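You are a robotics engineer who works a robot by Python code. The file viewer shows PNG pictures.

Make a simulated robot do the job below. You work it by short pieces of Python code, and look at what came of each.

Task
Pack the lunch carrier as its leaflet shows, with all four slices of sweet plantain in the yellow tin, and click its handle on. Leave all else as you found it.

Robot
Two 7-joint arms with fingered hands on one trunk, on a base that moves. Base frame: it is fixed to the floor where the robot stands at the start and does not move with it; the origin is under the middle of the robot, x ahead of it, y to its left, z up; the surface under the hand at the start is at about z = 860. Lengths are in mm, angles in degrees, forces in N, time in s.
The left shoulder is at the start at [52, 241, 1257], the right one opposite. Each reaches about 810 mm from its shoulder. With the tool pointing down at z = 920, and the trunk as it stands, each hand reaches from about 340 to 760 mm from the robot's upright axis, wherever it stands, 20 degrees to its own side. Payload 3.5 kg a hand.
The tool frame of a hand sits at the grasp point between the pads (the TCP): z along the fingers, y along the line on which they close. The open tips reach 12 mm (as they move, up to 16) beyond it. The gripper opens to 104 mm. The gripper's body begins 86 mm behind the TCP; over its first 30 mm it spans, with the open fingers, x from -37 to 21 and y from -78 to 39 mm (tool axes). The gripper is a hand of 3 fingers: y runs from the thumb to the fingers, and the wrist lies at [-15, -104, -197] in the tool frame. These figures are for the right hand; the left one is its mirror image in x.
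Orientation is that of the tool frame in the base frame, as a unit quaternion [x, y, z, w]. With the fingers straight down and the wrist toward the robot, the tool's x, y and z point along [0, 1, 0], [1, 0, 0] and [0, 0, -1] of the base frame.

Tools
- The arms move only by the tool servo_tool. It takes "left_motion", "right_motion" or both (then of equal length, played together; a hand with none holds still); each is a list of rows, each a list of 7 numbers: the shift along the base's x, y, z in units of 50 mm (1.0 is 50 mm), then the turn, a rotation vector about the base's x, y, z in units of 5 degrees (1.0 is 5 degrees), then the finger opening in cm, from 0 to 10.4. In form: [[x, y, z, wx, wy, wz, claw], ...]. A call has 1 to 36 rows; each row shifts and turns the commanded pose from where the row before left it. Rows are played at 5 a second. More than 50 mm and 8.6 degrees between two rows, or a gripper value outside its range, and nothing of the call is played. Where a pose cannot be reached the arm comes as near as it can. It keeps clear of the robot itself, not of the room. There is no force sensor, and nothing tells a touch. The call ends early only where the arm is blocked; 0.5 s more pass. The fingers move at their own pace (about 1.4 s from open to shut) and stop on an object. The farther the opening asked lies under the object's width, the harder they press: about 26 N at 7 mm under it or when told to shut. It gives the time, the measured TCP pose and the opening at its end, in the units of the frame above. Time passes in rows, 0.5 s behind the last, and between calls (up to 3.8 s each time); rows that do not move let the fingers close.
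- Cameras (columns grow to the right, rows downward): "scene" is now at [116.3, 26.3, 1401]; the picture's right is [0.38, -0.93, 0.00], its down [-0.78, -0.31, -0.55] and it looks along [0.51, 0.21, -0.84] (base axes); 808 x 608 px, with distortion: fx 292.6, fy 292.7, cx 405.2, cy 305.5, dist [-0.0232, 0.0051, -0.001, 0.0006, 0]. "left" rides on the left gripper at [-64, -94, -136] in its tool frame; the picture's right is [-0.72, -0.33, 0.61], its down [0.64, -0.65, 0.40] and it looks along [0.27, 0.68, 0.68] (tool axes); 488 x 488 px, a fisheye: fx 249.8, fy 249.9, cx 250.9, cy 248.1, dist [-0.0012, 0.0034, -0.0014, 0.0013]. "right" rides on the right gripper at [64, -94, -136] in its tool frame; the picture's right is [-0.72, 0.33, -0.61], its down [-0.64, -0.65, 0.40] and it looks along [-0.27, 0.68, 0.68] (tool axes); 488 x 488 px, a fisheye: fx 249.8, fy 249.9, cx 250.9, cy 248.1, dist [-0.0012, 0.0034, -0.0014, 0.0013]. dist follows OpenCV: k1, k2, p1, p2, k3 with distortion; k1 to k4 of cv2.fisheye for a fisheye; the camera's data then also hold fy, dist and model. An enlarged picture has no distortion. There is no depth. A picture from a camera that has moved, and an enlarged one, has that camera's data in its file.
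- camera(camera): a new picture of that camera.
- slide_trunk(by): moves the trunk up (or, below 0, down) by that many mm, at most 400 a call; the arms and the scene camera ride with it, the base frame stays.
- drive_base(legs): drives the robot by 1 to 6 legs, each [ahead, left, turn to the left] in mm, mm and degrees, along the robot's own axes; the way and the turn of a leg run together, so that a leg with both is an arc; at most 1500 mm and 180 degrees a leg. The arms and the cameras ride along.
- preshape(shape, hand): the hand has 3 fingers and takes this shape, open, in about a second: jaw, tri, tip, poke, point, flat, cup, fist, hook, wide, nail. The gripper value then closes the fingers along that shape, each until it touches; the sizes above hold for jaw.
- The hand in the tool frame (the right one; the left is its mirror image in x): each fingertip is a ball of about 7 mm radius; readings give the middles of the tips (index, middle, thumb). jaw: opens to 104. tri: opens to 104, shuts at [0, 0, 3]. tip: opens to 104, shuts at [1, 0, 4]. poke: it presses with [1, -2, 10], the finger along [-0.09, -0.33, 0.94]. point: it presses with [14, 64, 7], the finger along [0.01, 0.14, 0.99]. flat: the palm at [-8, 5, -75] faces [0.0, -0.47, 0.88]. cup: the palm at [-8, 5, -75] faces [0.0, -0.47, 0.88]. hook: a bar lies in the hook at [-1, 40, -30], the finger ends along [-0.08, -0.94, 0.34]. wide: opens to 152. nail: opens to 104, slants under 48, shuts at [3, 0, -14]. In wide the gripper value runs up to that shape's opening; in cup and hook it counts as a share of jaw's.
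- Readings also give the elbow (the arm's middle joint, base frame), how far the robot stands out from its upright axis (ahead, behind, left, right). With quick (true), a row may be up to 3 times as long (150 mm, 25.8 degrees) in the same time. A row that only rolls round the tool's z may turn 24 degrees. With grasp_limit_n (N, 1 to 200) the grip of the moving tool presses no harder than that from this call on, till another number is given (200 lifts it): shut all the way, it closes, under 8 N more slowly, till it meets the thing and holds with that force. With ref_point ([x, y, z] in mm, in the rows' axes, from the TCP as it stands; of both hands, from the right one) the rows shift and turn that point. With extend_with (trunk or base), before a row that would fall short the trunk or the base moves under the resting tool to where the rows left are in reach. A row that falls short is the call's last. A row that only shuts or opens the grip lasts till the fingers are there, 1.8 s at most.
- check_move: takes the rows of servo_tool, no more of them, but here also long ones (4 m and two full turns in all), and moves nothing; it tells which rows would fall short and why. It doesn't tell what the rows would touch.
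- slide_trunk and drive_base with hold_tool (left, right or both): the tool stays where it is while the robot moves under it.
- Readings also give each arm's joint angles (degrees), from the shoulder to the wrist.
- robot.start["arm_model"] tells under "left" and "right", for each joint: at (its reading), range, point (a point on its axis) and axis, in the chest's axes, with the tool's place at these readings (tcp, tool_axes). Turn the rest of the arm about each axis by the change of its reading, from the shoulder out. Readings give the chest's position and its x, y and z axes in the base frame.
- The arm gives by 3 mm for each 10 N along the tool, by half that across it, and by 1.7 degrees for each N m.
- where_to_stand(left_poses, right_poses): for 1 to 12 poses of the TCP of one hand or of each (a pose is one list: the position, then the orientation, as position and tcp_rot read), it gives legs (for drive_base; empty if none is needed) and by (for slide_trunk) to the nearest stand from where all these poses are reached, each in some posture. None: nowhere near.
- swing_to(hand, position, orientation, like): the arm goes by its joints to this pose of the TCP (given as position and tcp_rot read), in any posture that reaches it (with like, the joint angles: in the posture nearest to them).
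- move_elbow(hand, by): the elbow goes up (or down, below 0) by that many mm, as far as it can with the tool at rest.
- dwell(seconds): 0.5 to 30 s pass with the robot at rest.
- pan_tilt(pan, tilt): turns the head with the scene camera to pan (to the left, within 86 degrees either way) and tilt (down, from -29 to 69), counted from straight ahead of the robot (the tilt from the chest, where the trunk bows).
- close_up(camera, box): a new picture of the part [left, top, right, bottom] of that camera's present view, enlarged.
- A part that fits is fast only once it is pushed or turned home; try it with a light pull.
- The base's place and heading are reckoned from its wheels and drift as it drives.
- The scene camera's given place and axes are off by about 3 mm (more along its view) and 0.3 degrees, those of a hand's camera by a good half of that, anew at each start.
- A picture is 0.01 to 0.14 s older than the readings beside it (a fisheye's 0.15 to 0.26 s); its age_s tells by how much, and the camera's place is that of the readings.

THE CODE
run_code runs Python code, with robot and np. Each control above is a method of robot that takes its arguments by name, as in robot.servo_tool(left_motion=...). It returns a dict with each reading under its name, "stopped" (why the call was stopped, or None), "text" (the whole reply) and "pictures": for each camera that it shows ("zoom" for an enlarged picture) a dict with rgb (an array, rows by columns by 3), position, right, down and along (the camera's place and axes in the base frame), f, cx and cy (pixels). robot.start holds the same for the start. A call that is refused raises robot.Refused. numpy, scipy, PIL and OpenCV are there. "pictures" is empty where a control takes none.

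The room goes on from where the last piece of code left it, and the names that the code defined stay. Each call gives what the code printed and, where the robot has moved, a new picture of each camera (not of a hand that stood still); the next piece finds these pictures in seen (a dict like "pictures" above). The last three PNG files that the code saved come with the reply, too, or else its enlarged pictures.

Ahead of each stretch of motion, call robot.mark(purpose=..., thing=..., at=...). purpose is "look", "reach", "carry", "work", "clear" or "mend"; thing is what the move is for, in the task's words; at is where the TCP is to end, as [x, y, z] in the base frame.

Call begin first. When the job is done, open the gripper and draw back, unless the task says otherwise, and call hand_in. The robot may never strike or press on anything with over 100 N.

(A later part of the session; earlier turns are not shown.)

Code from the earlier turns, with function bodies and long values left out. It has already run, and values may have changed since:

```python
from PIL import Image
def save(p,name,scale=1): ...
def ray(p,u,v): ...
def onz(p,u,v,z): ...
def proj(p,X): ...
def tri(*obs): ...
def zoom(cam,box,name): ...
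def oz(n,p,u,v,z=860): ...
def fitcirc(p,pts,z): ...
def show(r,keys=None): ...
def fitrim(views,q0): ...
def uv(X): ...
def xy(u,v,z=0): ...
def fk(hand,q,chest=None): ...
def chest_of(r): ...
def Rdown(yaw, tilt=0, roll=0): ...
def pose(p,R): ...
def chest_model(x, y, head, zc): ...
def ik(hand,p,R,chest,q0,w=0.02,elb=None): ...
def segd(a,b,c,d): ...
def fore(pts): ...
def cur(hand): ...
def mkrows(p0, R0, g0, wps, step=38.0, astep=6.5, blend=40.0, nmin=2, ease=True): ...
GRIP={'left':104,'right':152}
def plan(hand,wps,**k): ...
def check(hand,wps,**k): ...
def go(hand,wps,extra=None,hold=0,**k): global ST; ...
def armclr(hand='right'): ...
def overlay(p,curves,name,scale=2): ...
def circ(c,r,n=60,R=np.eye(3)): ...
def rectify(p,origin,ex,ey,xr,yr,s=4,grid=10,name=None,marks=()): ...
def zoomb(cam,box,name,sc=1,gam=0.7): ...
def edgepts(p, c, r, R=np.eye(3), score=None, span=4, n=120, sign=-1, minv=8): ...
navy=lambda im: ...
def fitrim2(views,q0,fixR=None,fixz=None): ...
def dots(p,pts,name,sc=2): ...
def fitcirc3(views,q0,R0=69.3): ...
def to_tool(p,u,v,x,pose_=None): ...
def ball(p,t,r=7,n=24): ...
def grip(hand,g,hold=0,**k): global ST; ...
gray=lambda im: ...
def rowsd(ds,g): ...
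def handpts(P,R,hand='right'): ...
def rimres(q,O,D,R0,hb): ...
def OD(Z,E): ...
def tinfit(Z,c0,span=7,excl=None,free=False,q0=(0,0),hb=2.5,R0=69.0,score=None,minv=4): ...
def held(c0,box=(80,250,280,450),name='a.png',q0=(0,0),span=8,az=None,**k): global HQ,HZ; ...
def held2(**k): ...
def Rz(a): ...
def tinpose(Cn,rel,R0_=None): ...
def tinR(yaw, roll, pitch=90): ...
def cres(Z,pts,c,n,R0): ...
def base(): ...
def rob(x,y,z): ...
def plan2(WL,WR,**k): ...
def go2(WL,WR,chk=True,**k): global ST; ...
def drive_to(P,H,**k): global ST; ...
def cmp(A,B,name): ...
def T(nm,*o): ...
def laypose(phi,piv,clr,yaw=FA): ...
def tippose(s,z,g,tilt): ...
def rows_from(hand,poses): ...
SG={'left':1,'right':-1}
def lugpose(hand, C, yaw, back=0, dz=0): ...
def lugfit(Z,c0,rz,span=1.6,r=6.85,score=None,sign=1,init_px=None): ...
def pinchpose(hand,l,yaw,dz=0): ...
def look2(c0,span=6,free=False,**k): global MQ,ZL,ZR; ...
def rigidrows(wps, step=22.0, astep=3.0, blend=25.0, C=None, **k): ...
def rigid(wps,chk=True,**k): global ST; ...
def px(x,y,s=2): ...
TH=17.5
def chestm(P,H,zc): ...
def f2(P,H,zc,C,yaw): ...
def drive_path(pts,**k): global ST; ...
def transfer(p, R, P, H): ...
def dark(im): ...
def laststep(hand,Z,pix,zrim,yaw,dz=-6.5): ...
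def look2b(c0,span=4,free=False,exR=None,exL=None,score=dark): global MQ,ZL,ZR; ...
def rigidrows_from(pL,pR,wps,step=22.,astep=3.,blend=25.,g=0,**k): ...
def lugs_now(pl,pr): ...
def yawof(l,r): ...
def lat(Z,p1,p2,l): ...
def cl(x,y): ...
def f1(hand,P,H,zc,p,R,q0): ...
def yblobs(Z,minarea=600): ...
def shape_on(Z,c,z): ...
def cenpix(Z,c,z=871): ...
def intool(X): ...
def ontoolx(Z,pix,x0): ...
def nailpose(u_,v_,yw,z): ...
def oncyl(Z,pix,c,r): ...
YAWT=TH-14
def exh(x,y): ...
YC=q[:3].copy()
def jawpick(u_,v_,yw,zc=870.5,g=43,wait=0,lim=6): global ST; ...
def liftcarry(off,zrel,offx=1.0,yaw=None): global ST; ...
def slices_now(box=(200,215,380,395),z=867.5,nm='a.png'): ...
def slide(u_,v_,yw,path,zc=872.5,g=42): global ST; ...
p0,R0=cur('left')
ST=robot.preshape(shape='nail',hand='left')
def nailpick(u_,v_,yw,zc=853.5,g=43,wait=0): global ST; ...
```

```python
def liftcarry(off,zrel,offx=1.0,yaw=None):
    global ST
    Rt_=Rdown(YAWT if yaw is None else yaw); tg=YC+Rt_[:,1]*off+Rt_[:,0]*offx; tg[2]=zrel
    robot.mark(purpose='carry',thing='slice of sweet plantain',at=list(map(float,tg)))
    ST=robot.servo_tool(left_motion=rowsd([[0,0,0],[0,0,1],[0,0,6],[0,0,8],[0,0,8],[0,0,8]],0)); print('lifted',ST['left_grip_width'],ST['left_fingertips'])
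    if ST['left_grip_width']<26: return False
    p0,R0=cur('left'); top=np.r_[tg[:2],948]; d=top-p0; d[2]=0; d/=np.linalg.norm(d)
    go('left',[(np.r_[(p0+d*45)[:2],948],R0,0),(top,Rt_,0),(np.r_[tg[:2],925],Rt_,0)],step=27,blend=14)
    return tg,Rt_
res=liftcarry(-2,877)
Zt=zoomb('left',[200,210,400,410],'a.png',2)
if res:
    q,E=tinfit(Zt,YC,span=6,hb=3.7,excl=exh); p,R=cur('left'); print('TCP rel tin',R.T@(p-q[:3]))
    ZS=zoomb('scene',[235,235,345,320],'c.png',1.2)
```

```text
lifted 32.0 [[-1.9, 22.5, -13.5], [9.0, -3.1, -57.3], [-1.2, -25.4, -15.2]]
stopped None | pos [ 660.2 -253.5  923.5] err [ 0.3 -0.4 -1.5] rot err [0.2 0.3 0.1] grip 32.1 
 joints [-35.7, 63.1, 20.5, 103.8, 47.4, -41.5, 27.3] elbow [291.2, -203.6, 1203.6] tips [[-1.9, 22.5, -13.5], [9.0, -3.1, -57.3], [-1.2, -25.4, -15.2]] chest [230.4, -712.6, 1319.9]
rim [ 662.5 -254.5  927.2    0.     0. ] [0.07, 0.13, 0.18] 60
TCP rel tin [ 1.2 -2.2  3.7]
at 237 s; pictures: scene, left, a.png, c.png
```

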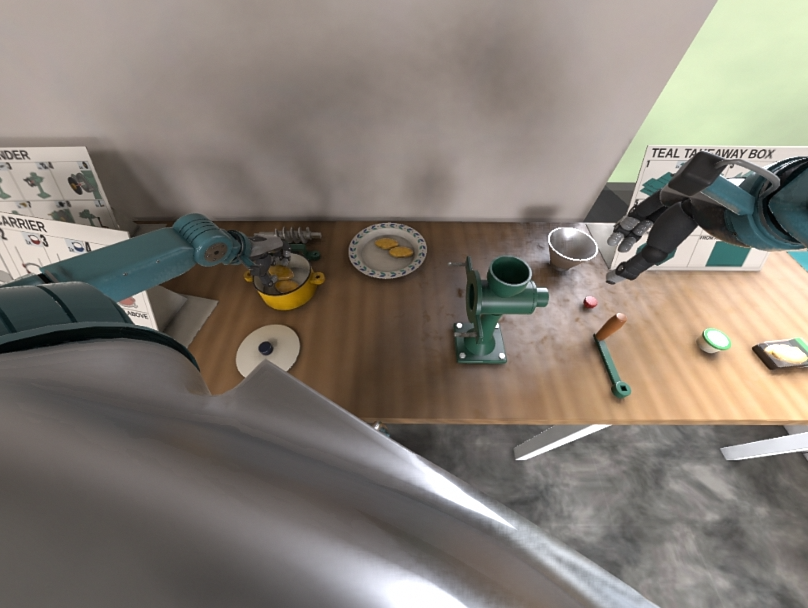

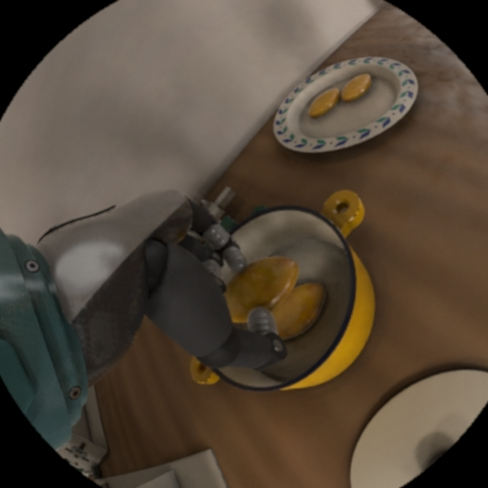

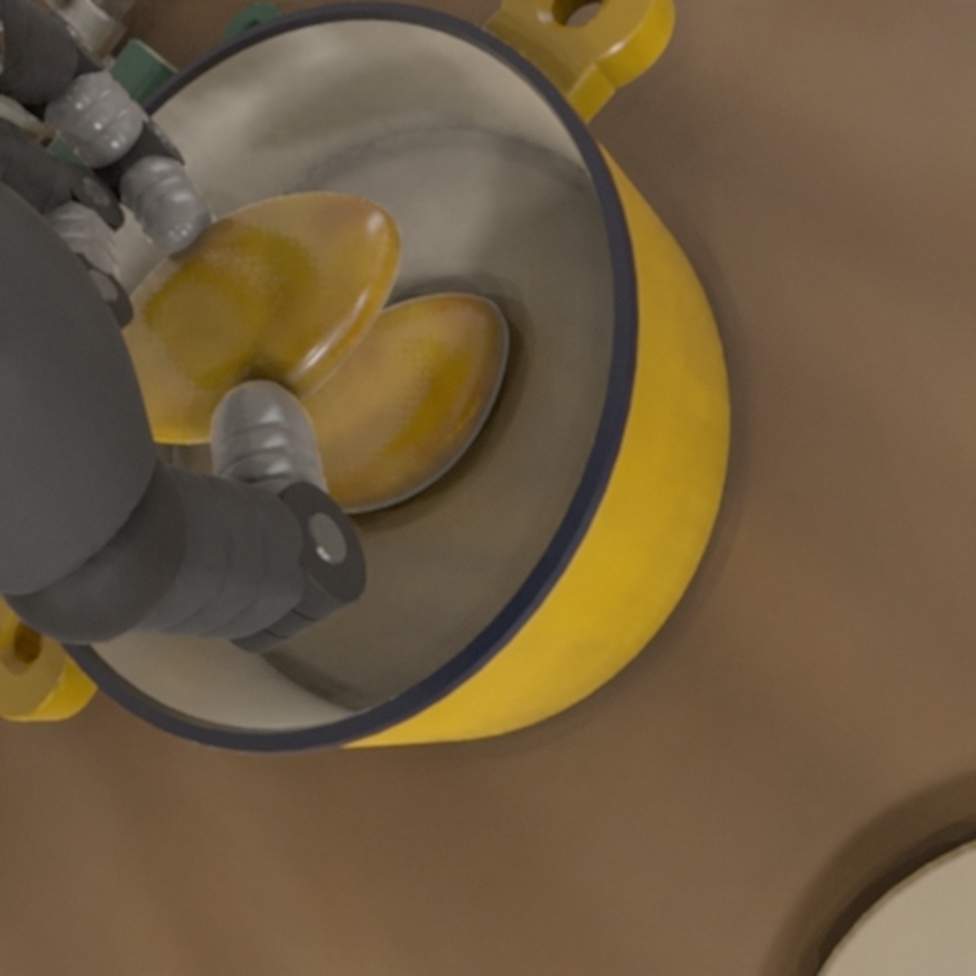

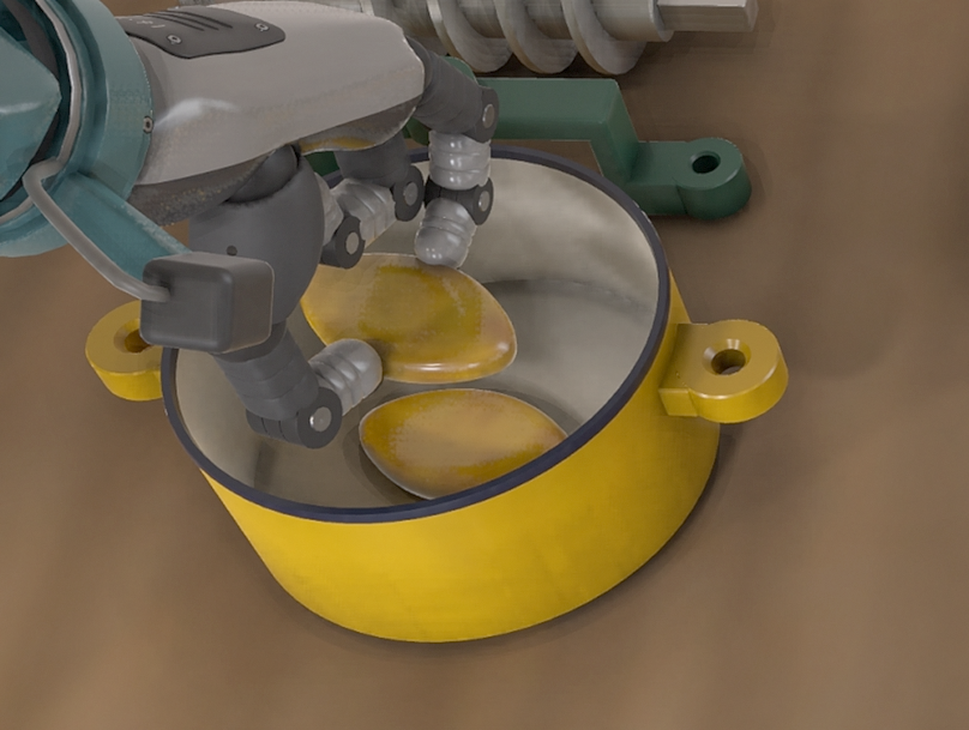

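```python
def release_next(zrel,nxt,g=40):
    global ST
    p0,R0=cur('left')
    rows=plan('left',[(np.r_[p0[:2],zrel],R0,0)],step=17)+rowsd([[0,0,0]],g)
    ST=robot.servo_tool(left_motion=rows); GRIP['left']=g; print('released',cur('left')[0],ST['left_grip_width'])
    Image.fromarray(ST['pictures']['left']['rgb'].astype('uint8')).save('b.png') if 'left' in ST['pictures'] else None
    p0,R0=cur('left')
    if nxt is not None:
        u_,v_,yw=nxt; Rb=Rdown(TH+yw)
        robot.mark(purpose='reach',thing='slice of sweet plantain',at=list(map(float,xy(u_,v_,854))))
        go('left',[(np.r_[p0[:2],942],R0,g),(xy(u_-30,v_+50,942),Rb,43),(xy(u_,v_,895),Rb,43)],step=34,blend=16,extra={'grasp_limit_n':200})
release_next(877,(692,-725,-2))
Z48,_=slices_now((215,200,395,380)); ZS=zoomb('scene',[235,215,435,325],'c.png',1.4)
```

```text
released [ 659.5 -253.1  879.5] 40.2
stopped None | pos [ 876.3 -481.9  894.5] err [-1.7  1.5 -0.5] rot err [ 0.3 -0.2 -0.5] grip 41.4 
 joints [41.1, 24.9, -28.9, 62.2, 11.2, -61.5, 43.6] elbow [506.6, -404.3, 1115.2] tips [[0.2, 27.9, -12.8], [9.6, -3.8, -47.4], [-1.3, -29.6, -13.9]] chest [230.3, -712.6, 1319.5]
[ 692.4 -728.4] -7.7 36.9 57.2
[ 724.7 -694.4] 11.6 34.4 38.6
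TCP [ 690.8 -723.1  894.5] 41.4
at 242 s; pictures: scene, left, a.png, c.png
```

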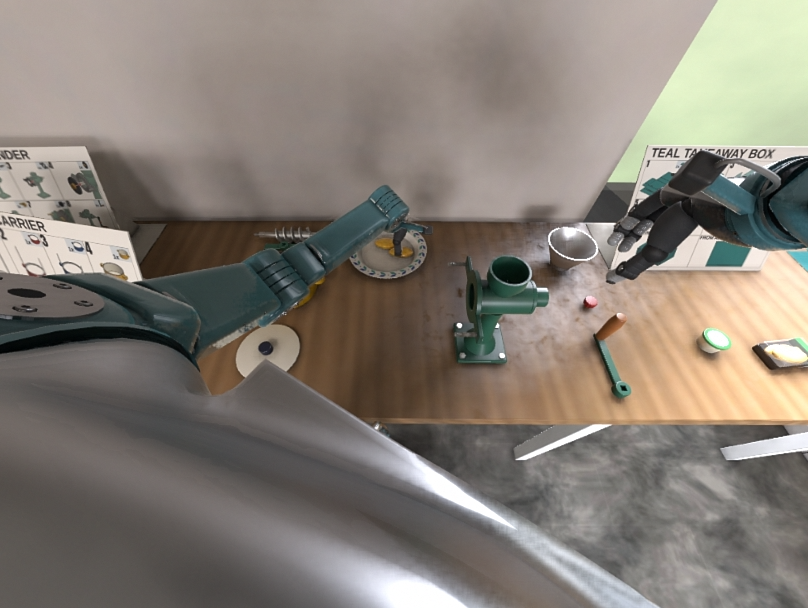

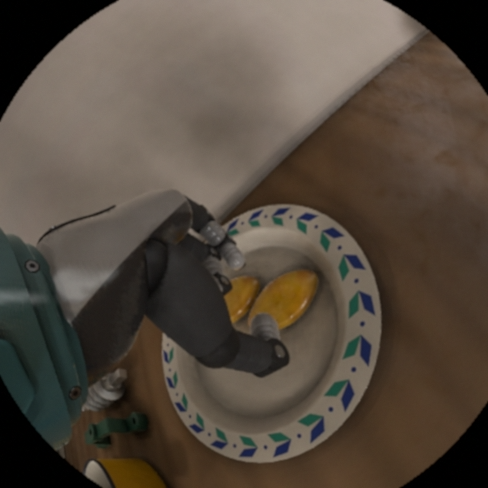

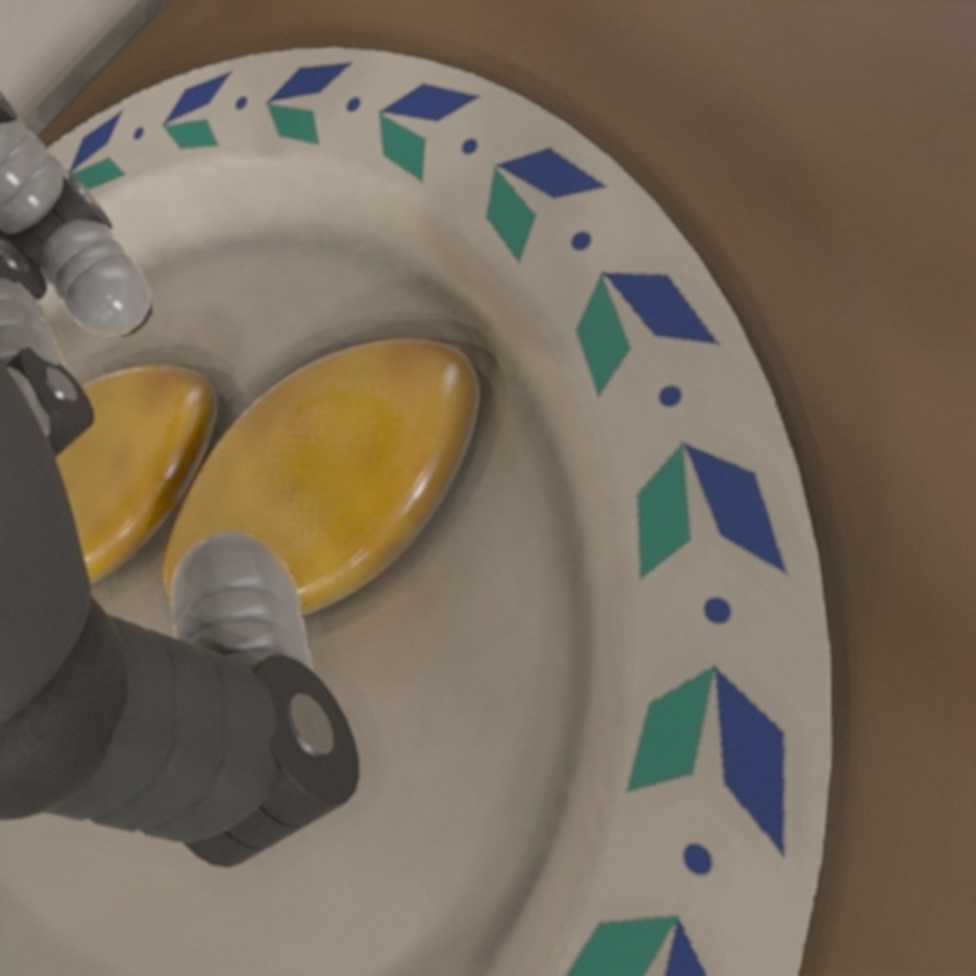

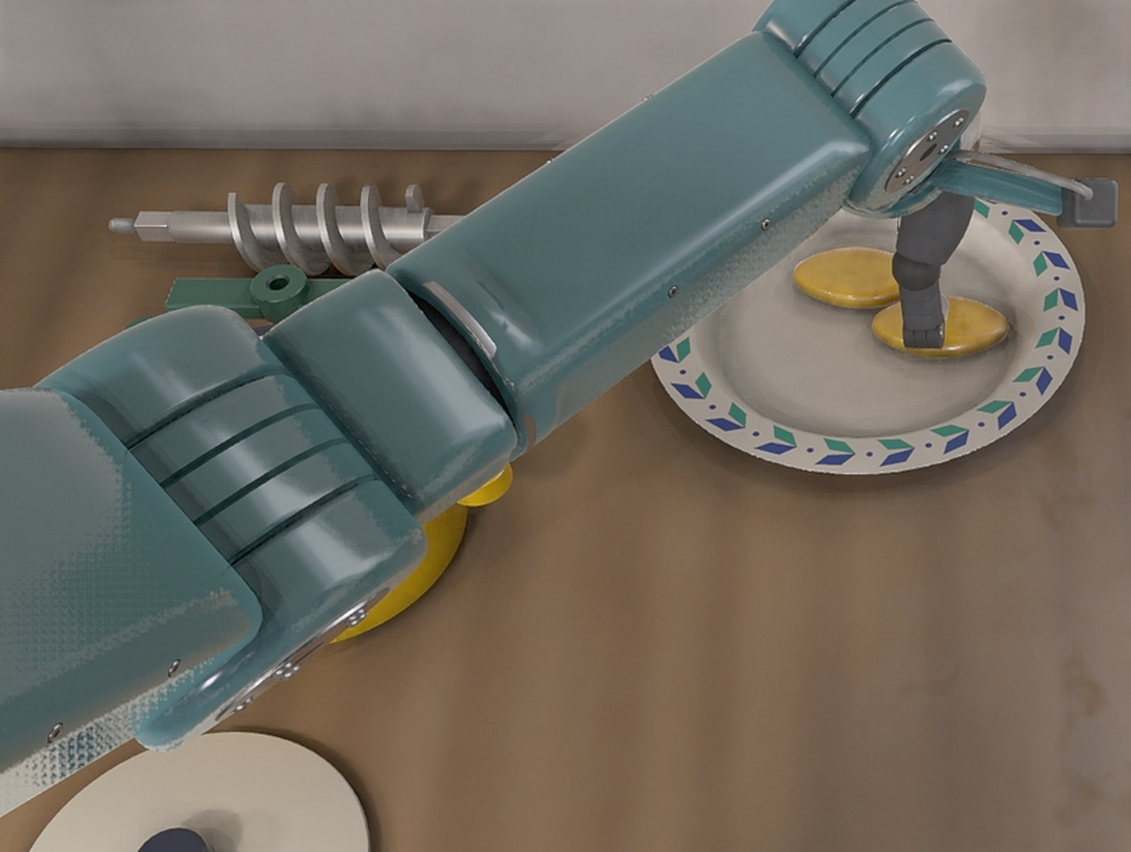

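```python
nailpick(691.8,-725.7,-3)
res=liftcarry(-2,888)
Zt=zoomb('left',[200,210,400,410],'a.png',2)
if res:
    q,E=tinfit(Zt,YC,span=6,hb=3.7,excl=exh); p,R=cur('left'); print('TCP rel tin',R.T@(p-q[:3]))
    ZS=zoomb('scene',[235,235,345,320],'c.png',1.2)
```

```text
down [ 693.4 -725.5  855. ] 41.7 [[-0.5, 28.1, -14.0], [9.6, -3.8, -47.4], [-1.3, -29.6, -13.9]] None
shut [ 693.1 -725.4  854.5] 34.4 [[-1.8, 24.0, -14.5], [8.9, -4.1, -49.1], [-1.7, -25.8, -14.6]] 244.9
lifted 32.3 [[-1.9, 23.4, -13.9], [9.2, -3.4, -56.3], [-1.6, -25.9, -15.1]]
stopped None | pos [ 661.8 -253.6  925.8] err [ 1.9 -0.5  0.8] rot err [ 0.2 -0.2  0.1] grip 30.6 
 joints [-37.5, 64.8, 20.6, 104.2, 46.6, -39.8, 30.3] elbow [297.2, -199.5, 1211.4] tips [[-1.6, 21.3, -14.3], [9.2, -3.4, -56.3], [-1.9, -25.2, -14.5]] chest [230.3, -712.6, 1320.0]
rim [ 665.4 -252.7  931.3    0.     0. ] [0.07, 0.11, 0.16] 61
TCP rel tin [-0.7 -3.6  5.5]
at 251 s; pictures: scene, left, a.png, c.png
```

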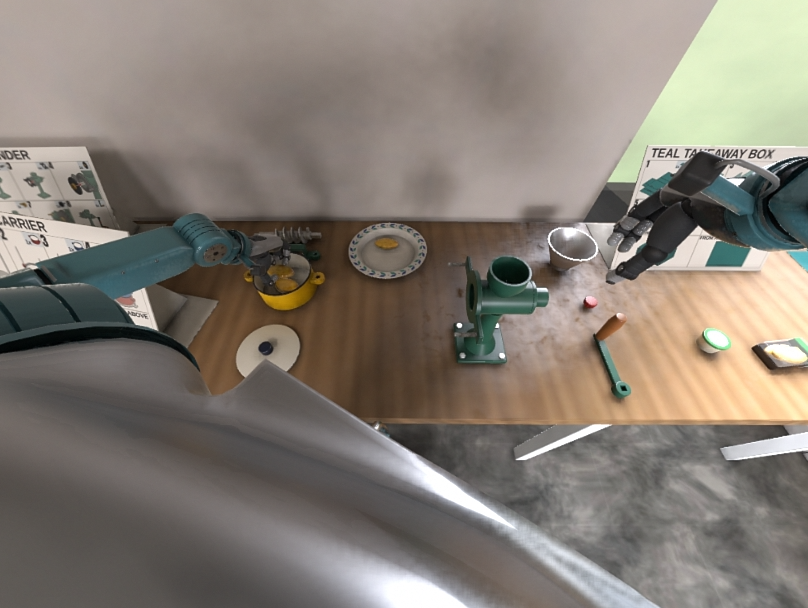

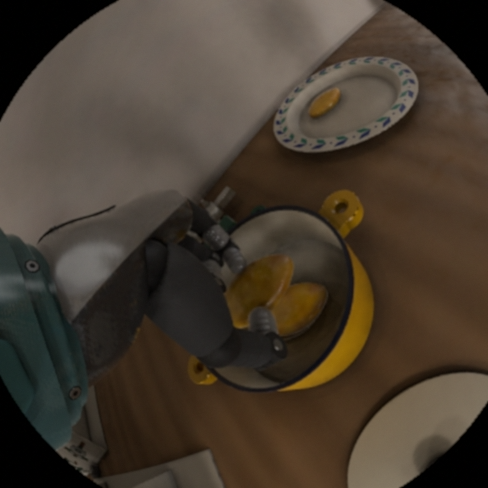

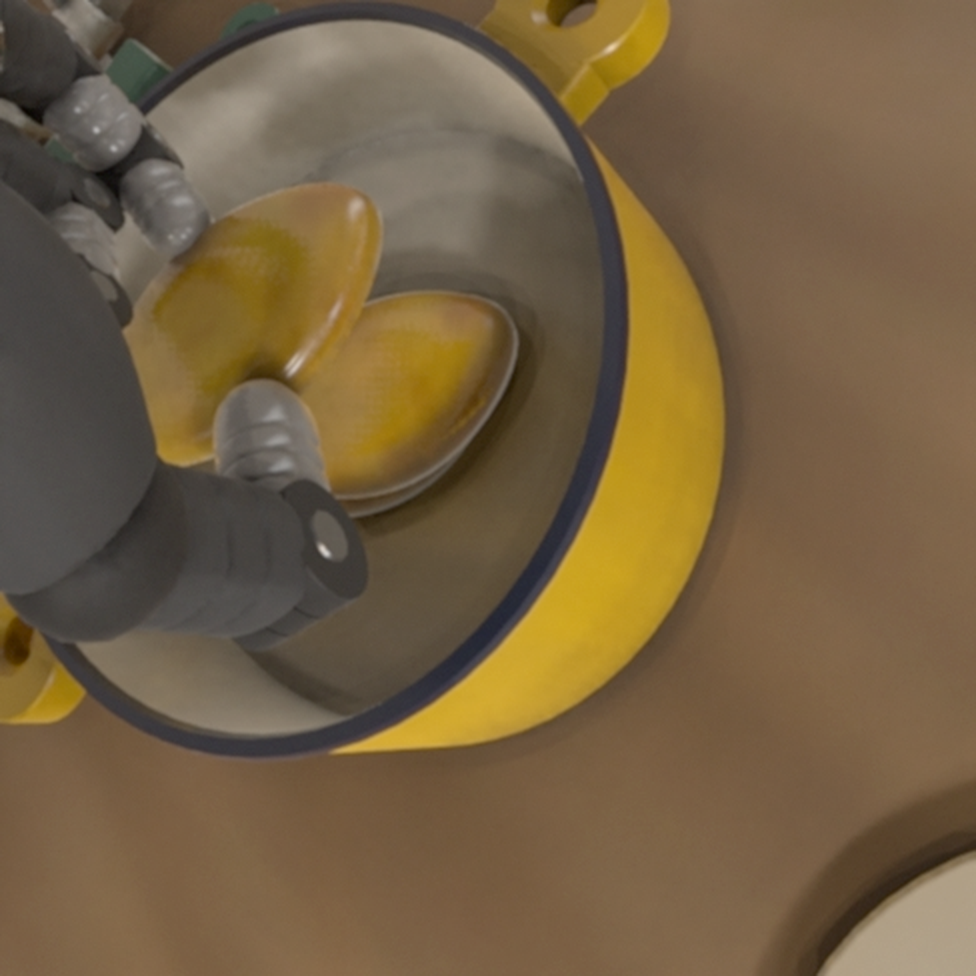

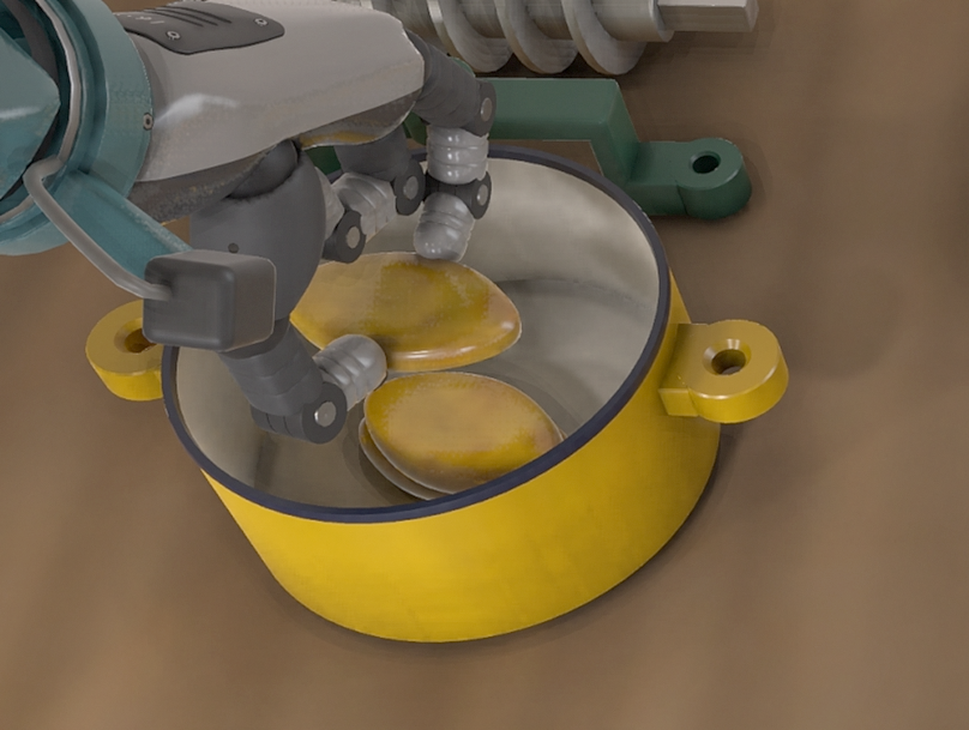

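```python
release_next(885,(726,-683.5,-4))
Z49,_=slices_now((215,200,395,380))
```

```text
released [ 661.4 -254.5  883.9] 40.5
stopped None | pos [ 898.8 -434.7  898.3] err [ 0.9 -1.1  3.3] rot err [0.2 0.3 0.3] grip 43.3 
 joints [45.9, 27.8, -29.0, 52.0, 18.8, -55.0, 34.8] elbow [522.3, -394.4, 1136.4] tips [[-1.6, 29.7, -13.9], [8.8, -3.9, -47.3], [-0.9, -30.1, -15.3]] chest [230.5, -712.7, 1319.7]
[ 727.  -690.2] -10.3 37.8 61.3
TCP [ 726.5 -684.9  898.3] 43.3
at 256 s; pictures: scene, left, a.png
```

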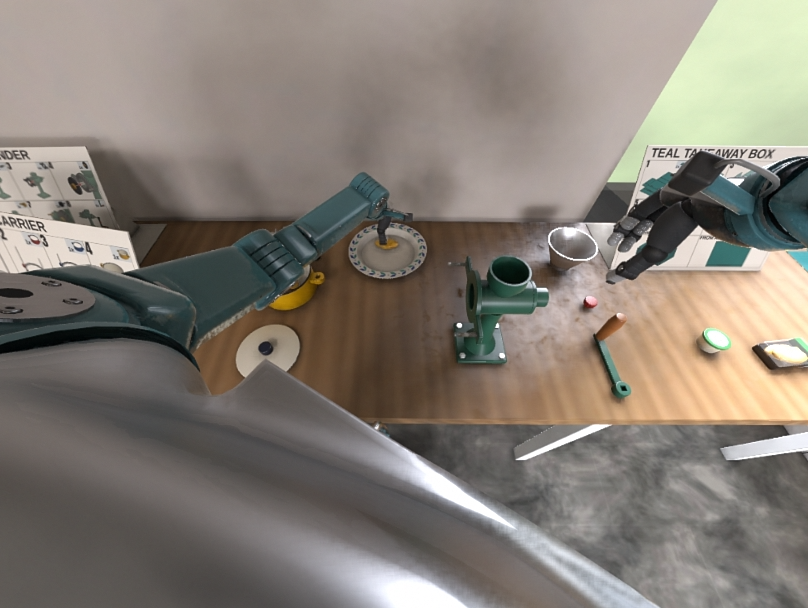

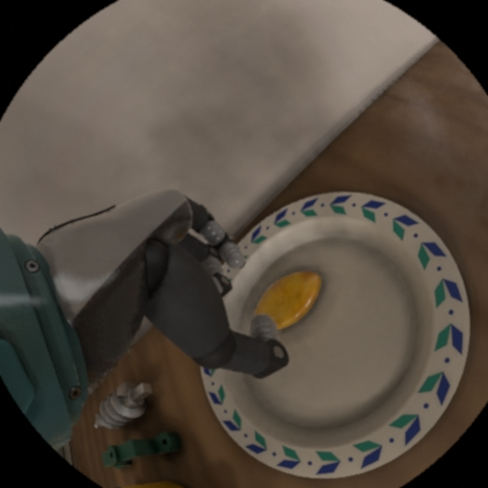

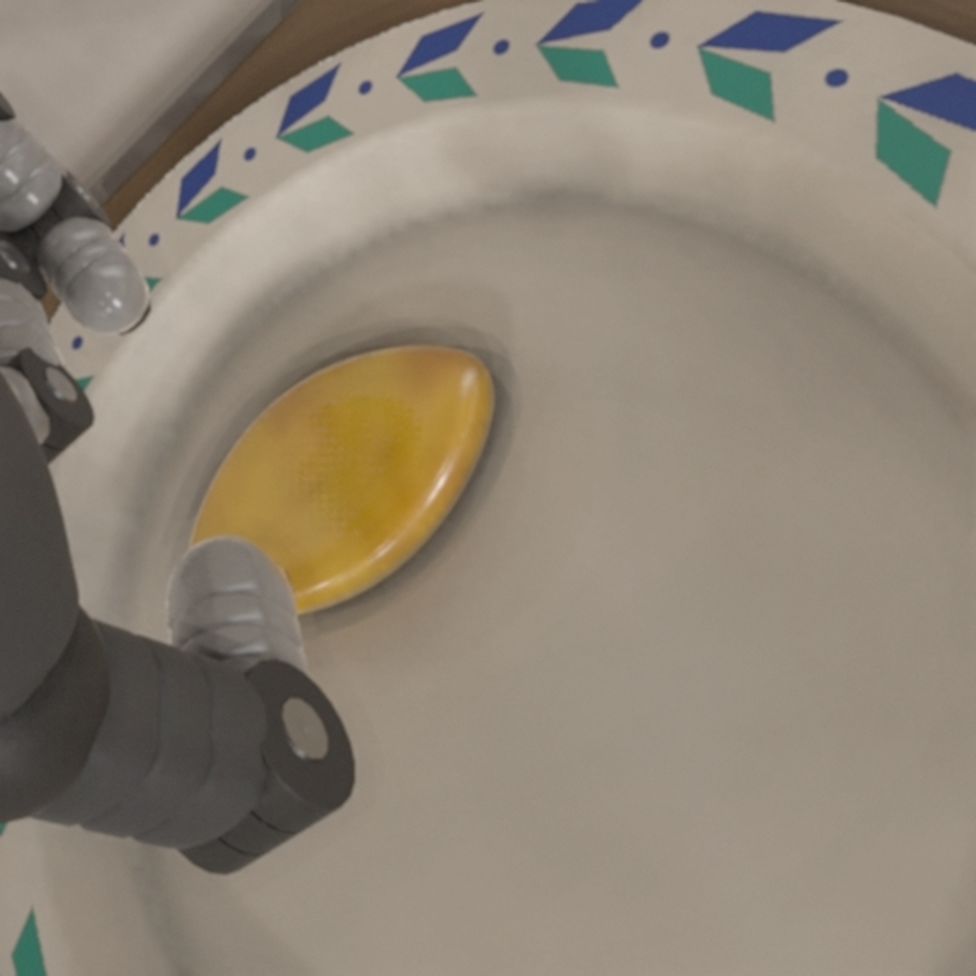

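```python
nailpick(725,-687,-4,zc=855)
res=liftcarry(-2,895)
Zt=zoomb('left',[200,210,400,410],'a.png',2)
if res:
    q,E=tinfit(Zt,YC,span=6,hb=3.7,excl=exh); p,R=cur('left'); print('TCP rel tin',R.T@(p-q[:3]))
    ZS=zoomb('scene',[235,235,345,320],'c.png',1.2)
```

```text
down [ 725.4 -685.   854.6] 43.2 [[-0.3, 27.8, -14.3], [8.8, -3.9, -47.3], [-0.9, -30.1, -15.3]] None
shut [ 724.9 -685.1  854.2] 33.2 [[-1.8, 22.3, -14.1], [8.8, -3.6, -52.5], [-2.3, -25.6, -14.6]] 258.6
lifted 32.4 [[-1.8, 22.3, -14.1], [9.0, -3.9, -57.1], [-2.3, -25.6, -14.6]]
stopped None | pos [ 661.1 -253.5  926.2] err [ 1.2 -0.4  1.2] rot err [ 0.2  0.3 -0.1] grip 32.5 
 joints [-39.6, 67.5, 20.2, 104.0, 46.9, -38.1, 32.5] elbow [297.1, -192.4, 1224.4] tips [[-1.8, 22.3, -14.1], [9.0, -3.9, -57.1], [-2.3, -25.6, -14.6]] chest [229.2, -712.9, 1321.5]
rim [ 663.2 -255.4  928.     0.     0. ] [0.07, 0.11, 0.17] 61
TCP rel tin [ 2.  -1.9  1.8]
at 264 s; pictures: scene, left, a.png, c.png
```

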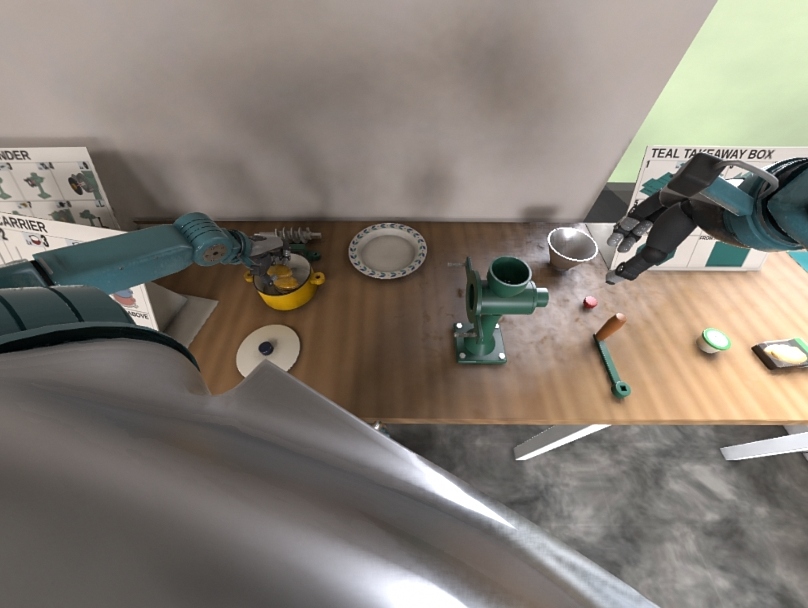

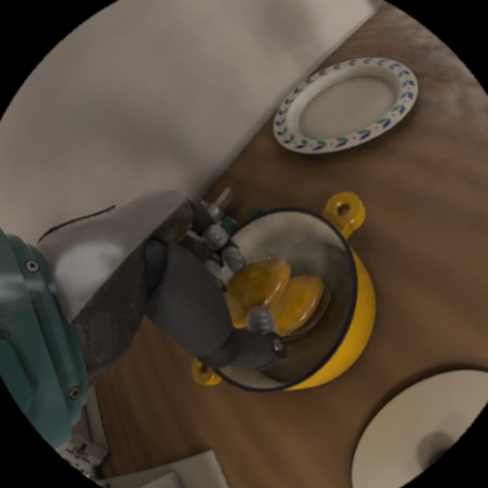

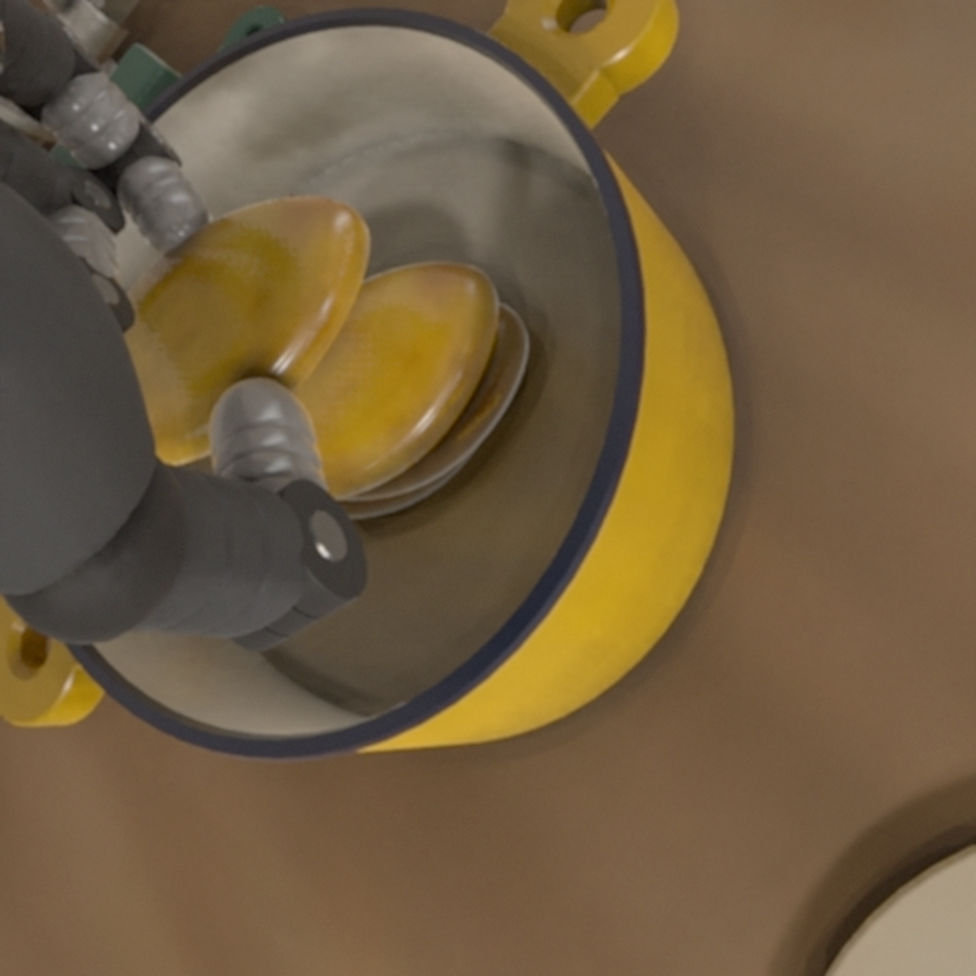

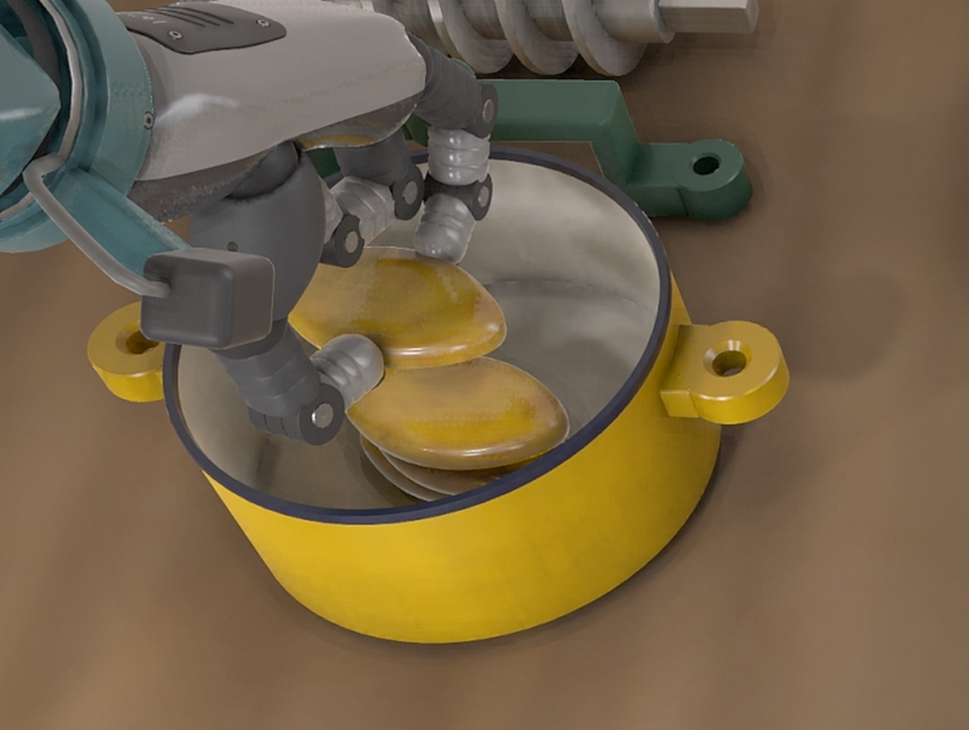

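```python
release_next(893,None)
S=ST['pictures']['scene'] if 'scene' in ST['pictures'] else seen['scene']
print('leaflet top right',uv(onz(S,130,232,1140)))
LEAN=14
p0,R0=cur('left')
PW=xy(475,-395,985); RW=Rdown(TH-2,0,-SG['left']*LEAN)
robot.mark(purpose='clear',thing='slice of sweet plantain',at=list(map(float,PW)))
W=[(np.r_[p0[:2],965],R0,40),(PW,RW,50)]
c=check('left',W,step=30,blend=12)
if 'every row' in c['text']:
    go('left',W,step=30,blend=12,extra={'grasp_limit_n':200})
    ST=robot.preshape(shape='jaw',hand='left'); GRIP['left']=104
Zt=zoomb('left',[230,170,400,340],'a.png',2); ZS=zoomb('scene',[235,235,345,320],'c.png',1.2)
```

```text
released [ 661.6 -253.1  892.1] 40.5
leaflet top right [ 461. -281. 1140.]
8 rows: every row is in reach
left fingertips at the last pose, as now bent (base frame): [[597.0, -225.0, 999.0], [562.0, -214.0, 1031.0], [543.0, -240.0, 1000.0]]
stopped None | pos [ 571.3 -234.1  987.8] err [-0.5 -0.2  2.8] rot err [-0.1 -0.3  0.3] grip 49.9 
 joints [-49.4, 39.0, 52.8, 117.2, 64.7, -54.2, 15.1] elbow [172.9, -244.4, 1170.9] tips [[0.0, 32.7, -13.5], [8.7, -2.8, -46.3], [-1.9, -33.4, -12.8]] chest [229.5, -712.8, 1320.3]
at 269 s; pictures: scene, left, a.png, c.png
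```

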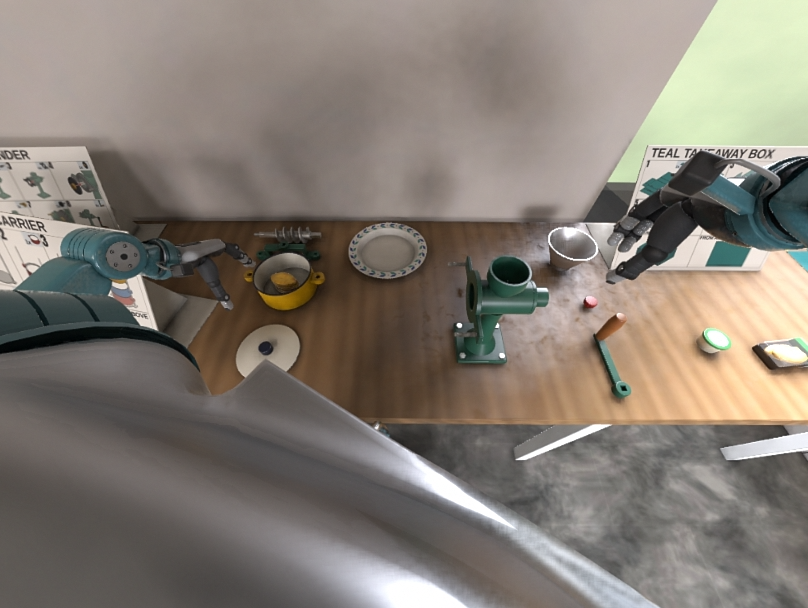

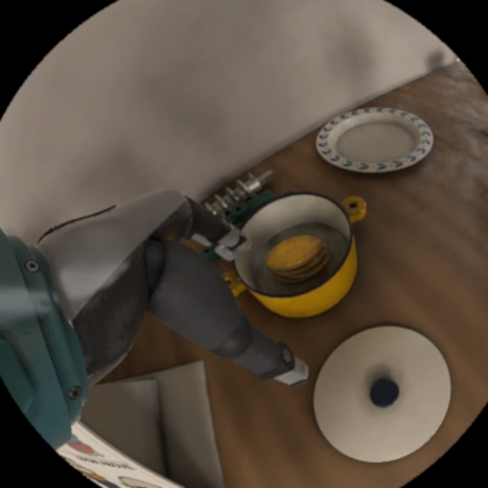

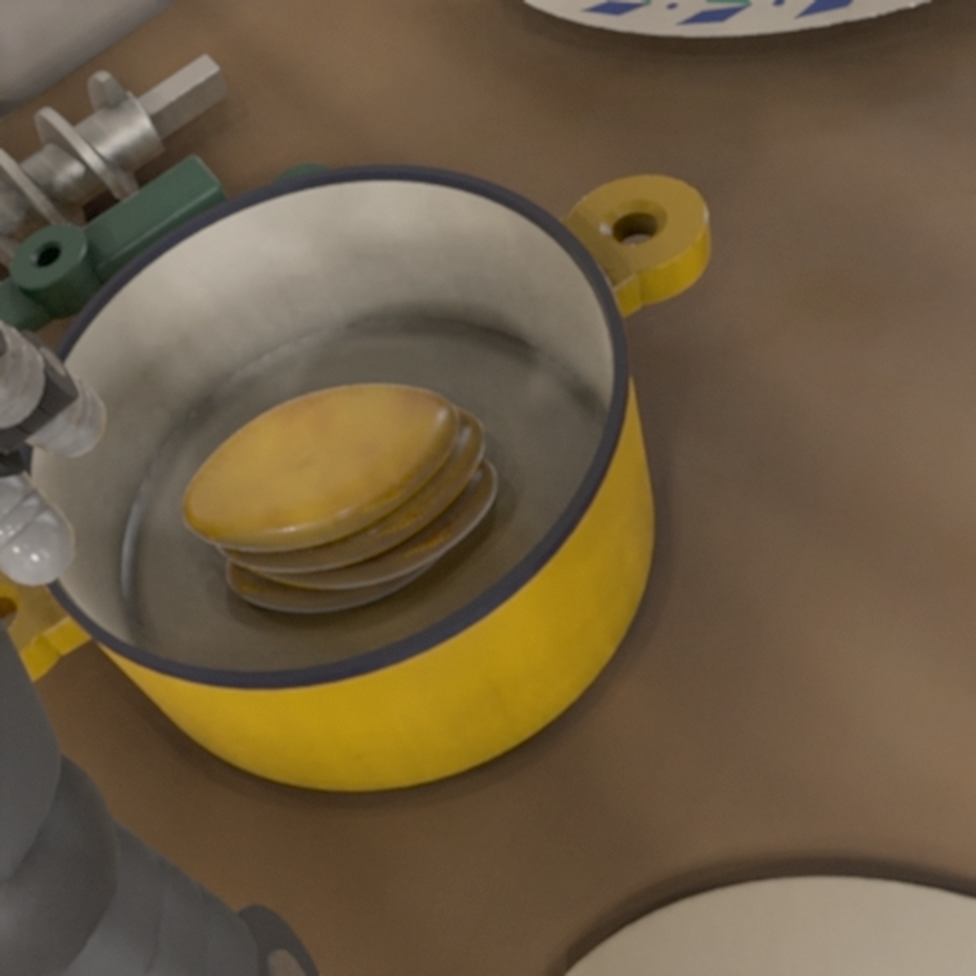

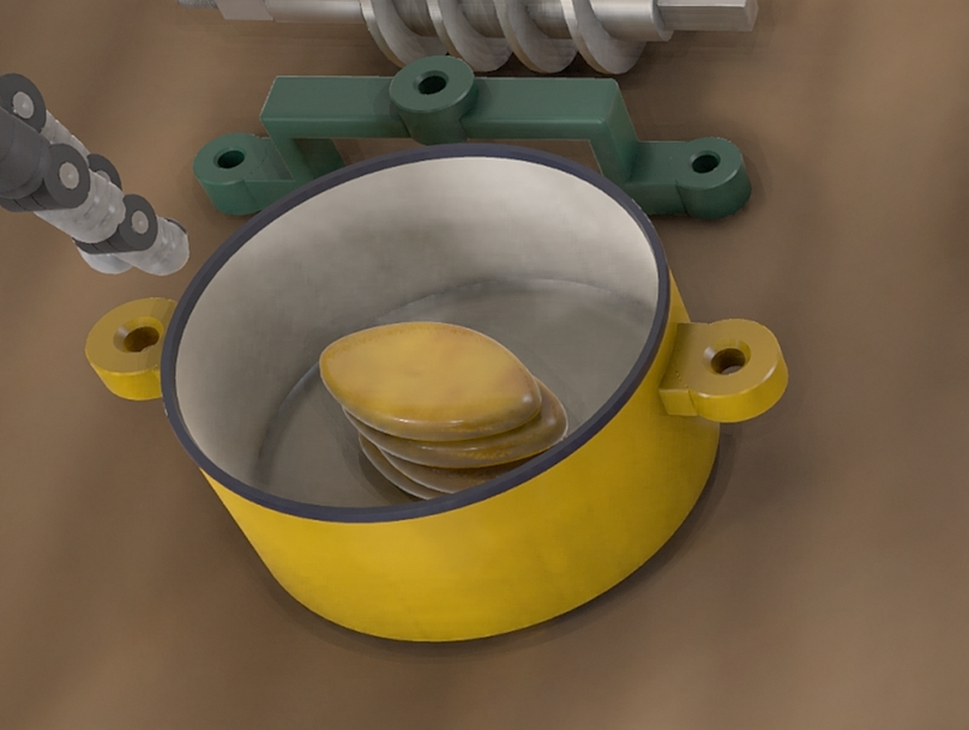

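```python
robot.mark(purpose='reach',thing='yellow tin',at=list(map(float,xy(555,-527,915))))
drive_path([(xy(-20,-510),TH-10)],hold_tool='left')
show(ST,['position','joint ang','elbow','grip']); print(uv(cur('left')[0]),uv(cur('right')[0]))
```

```text
legs [[-83.5, 214.5, 18.9]] stopped None base table [ -24.9 -514.9] heading table -9.5 t 274.2
stopped None
left_position [570.1, -236.2, 988.1]
left_grip_width 100.8
left_joint angles [18.7, 31.8, -23.1, 118.1, 22.4, -79.5, 47.6]
left_elbow [215.0, -94.3, 1073.0]
right_position [593.2, -496.5, 1198.3]
right_grip_width 49.8
right_joint angles [71.3, 27.7, -51.6, 120.2, 50.4, -101.0, 72.4]
right_elbow [486.1, -814.9, 1235.3]
chest position [153.0, -493.8, 1321.8]
[ 472.7 -396.7  988.1] [ 416.4 -651.9 1198.3]
at 274 s; pictures: scene, right
```

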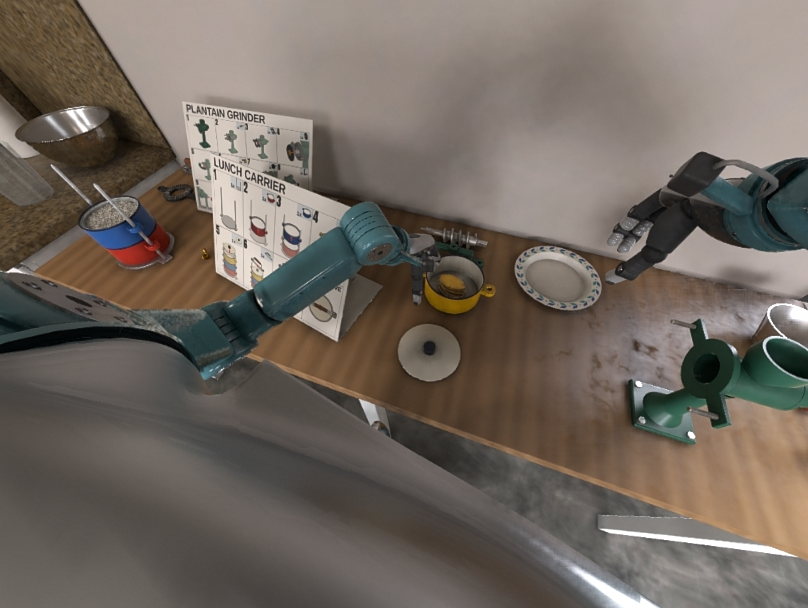

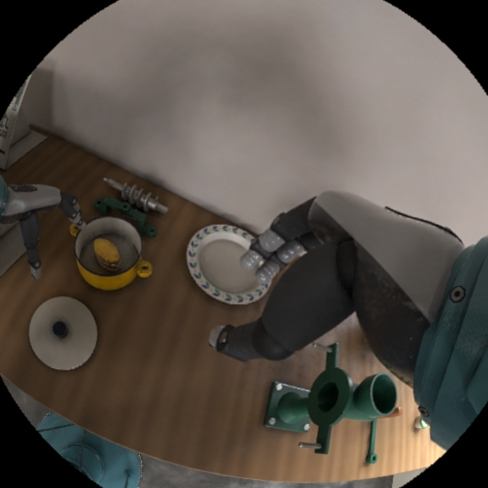

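```python
ZR=zoomb('right',[62,205,162,305],'b.png',2); ZL=zoomb('left',[215,180,385,350],'a.png',2)
for Z in (ZR,ZL):
    c0=YC.copy()
    q,E=tinfit(Z,c0,span=12,hb=3.7); q,E=tinfit(Z,q[:3],span=4,hb=3.7); print(uv(q[:3]))
    if Z is ZR: qR=q; dots(Z,E,'b.png')
S50=seen['scene']; print('lid',uv(onz(S50,429,348,900)),uv(onz(seen['right'],60,329,893)))
```

```text
rim [ 661.7 -257.2  932.5    0.     0. ] [0.05, 0.12, 0.18] 112
rim [ 661.6 -257.2  932.5    0.     0. ] [0.05, 0.13, 0.17] 112
[ 553.7 -444.2  932.5]
rim [ 661.2 -254.6  931.8    0.     0. ] [0.09, 0.14, 0.28] 89
rim [ 661.2 -254.6  931.8    0.     0. ] [0.09, 0.14, 0.28] 89
[ 554.  -441.6  931.8]
lid [ 367.  -443.6  900. ] [ 373.6 -442.4  893. ]
at 274 s; pictures: a.png, b.png
```

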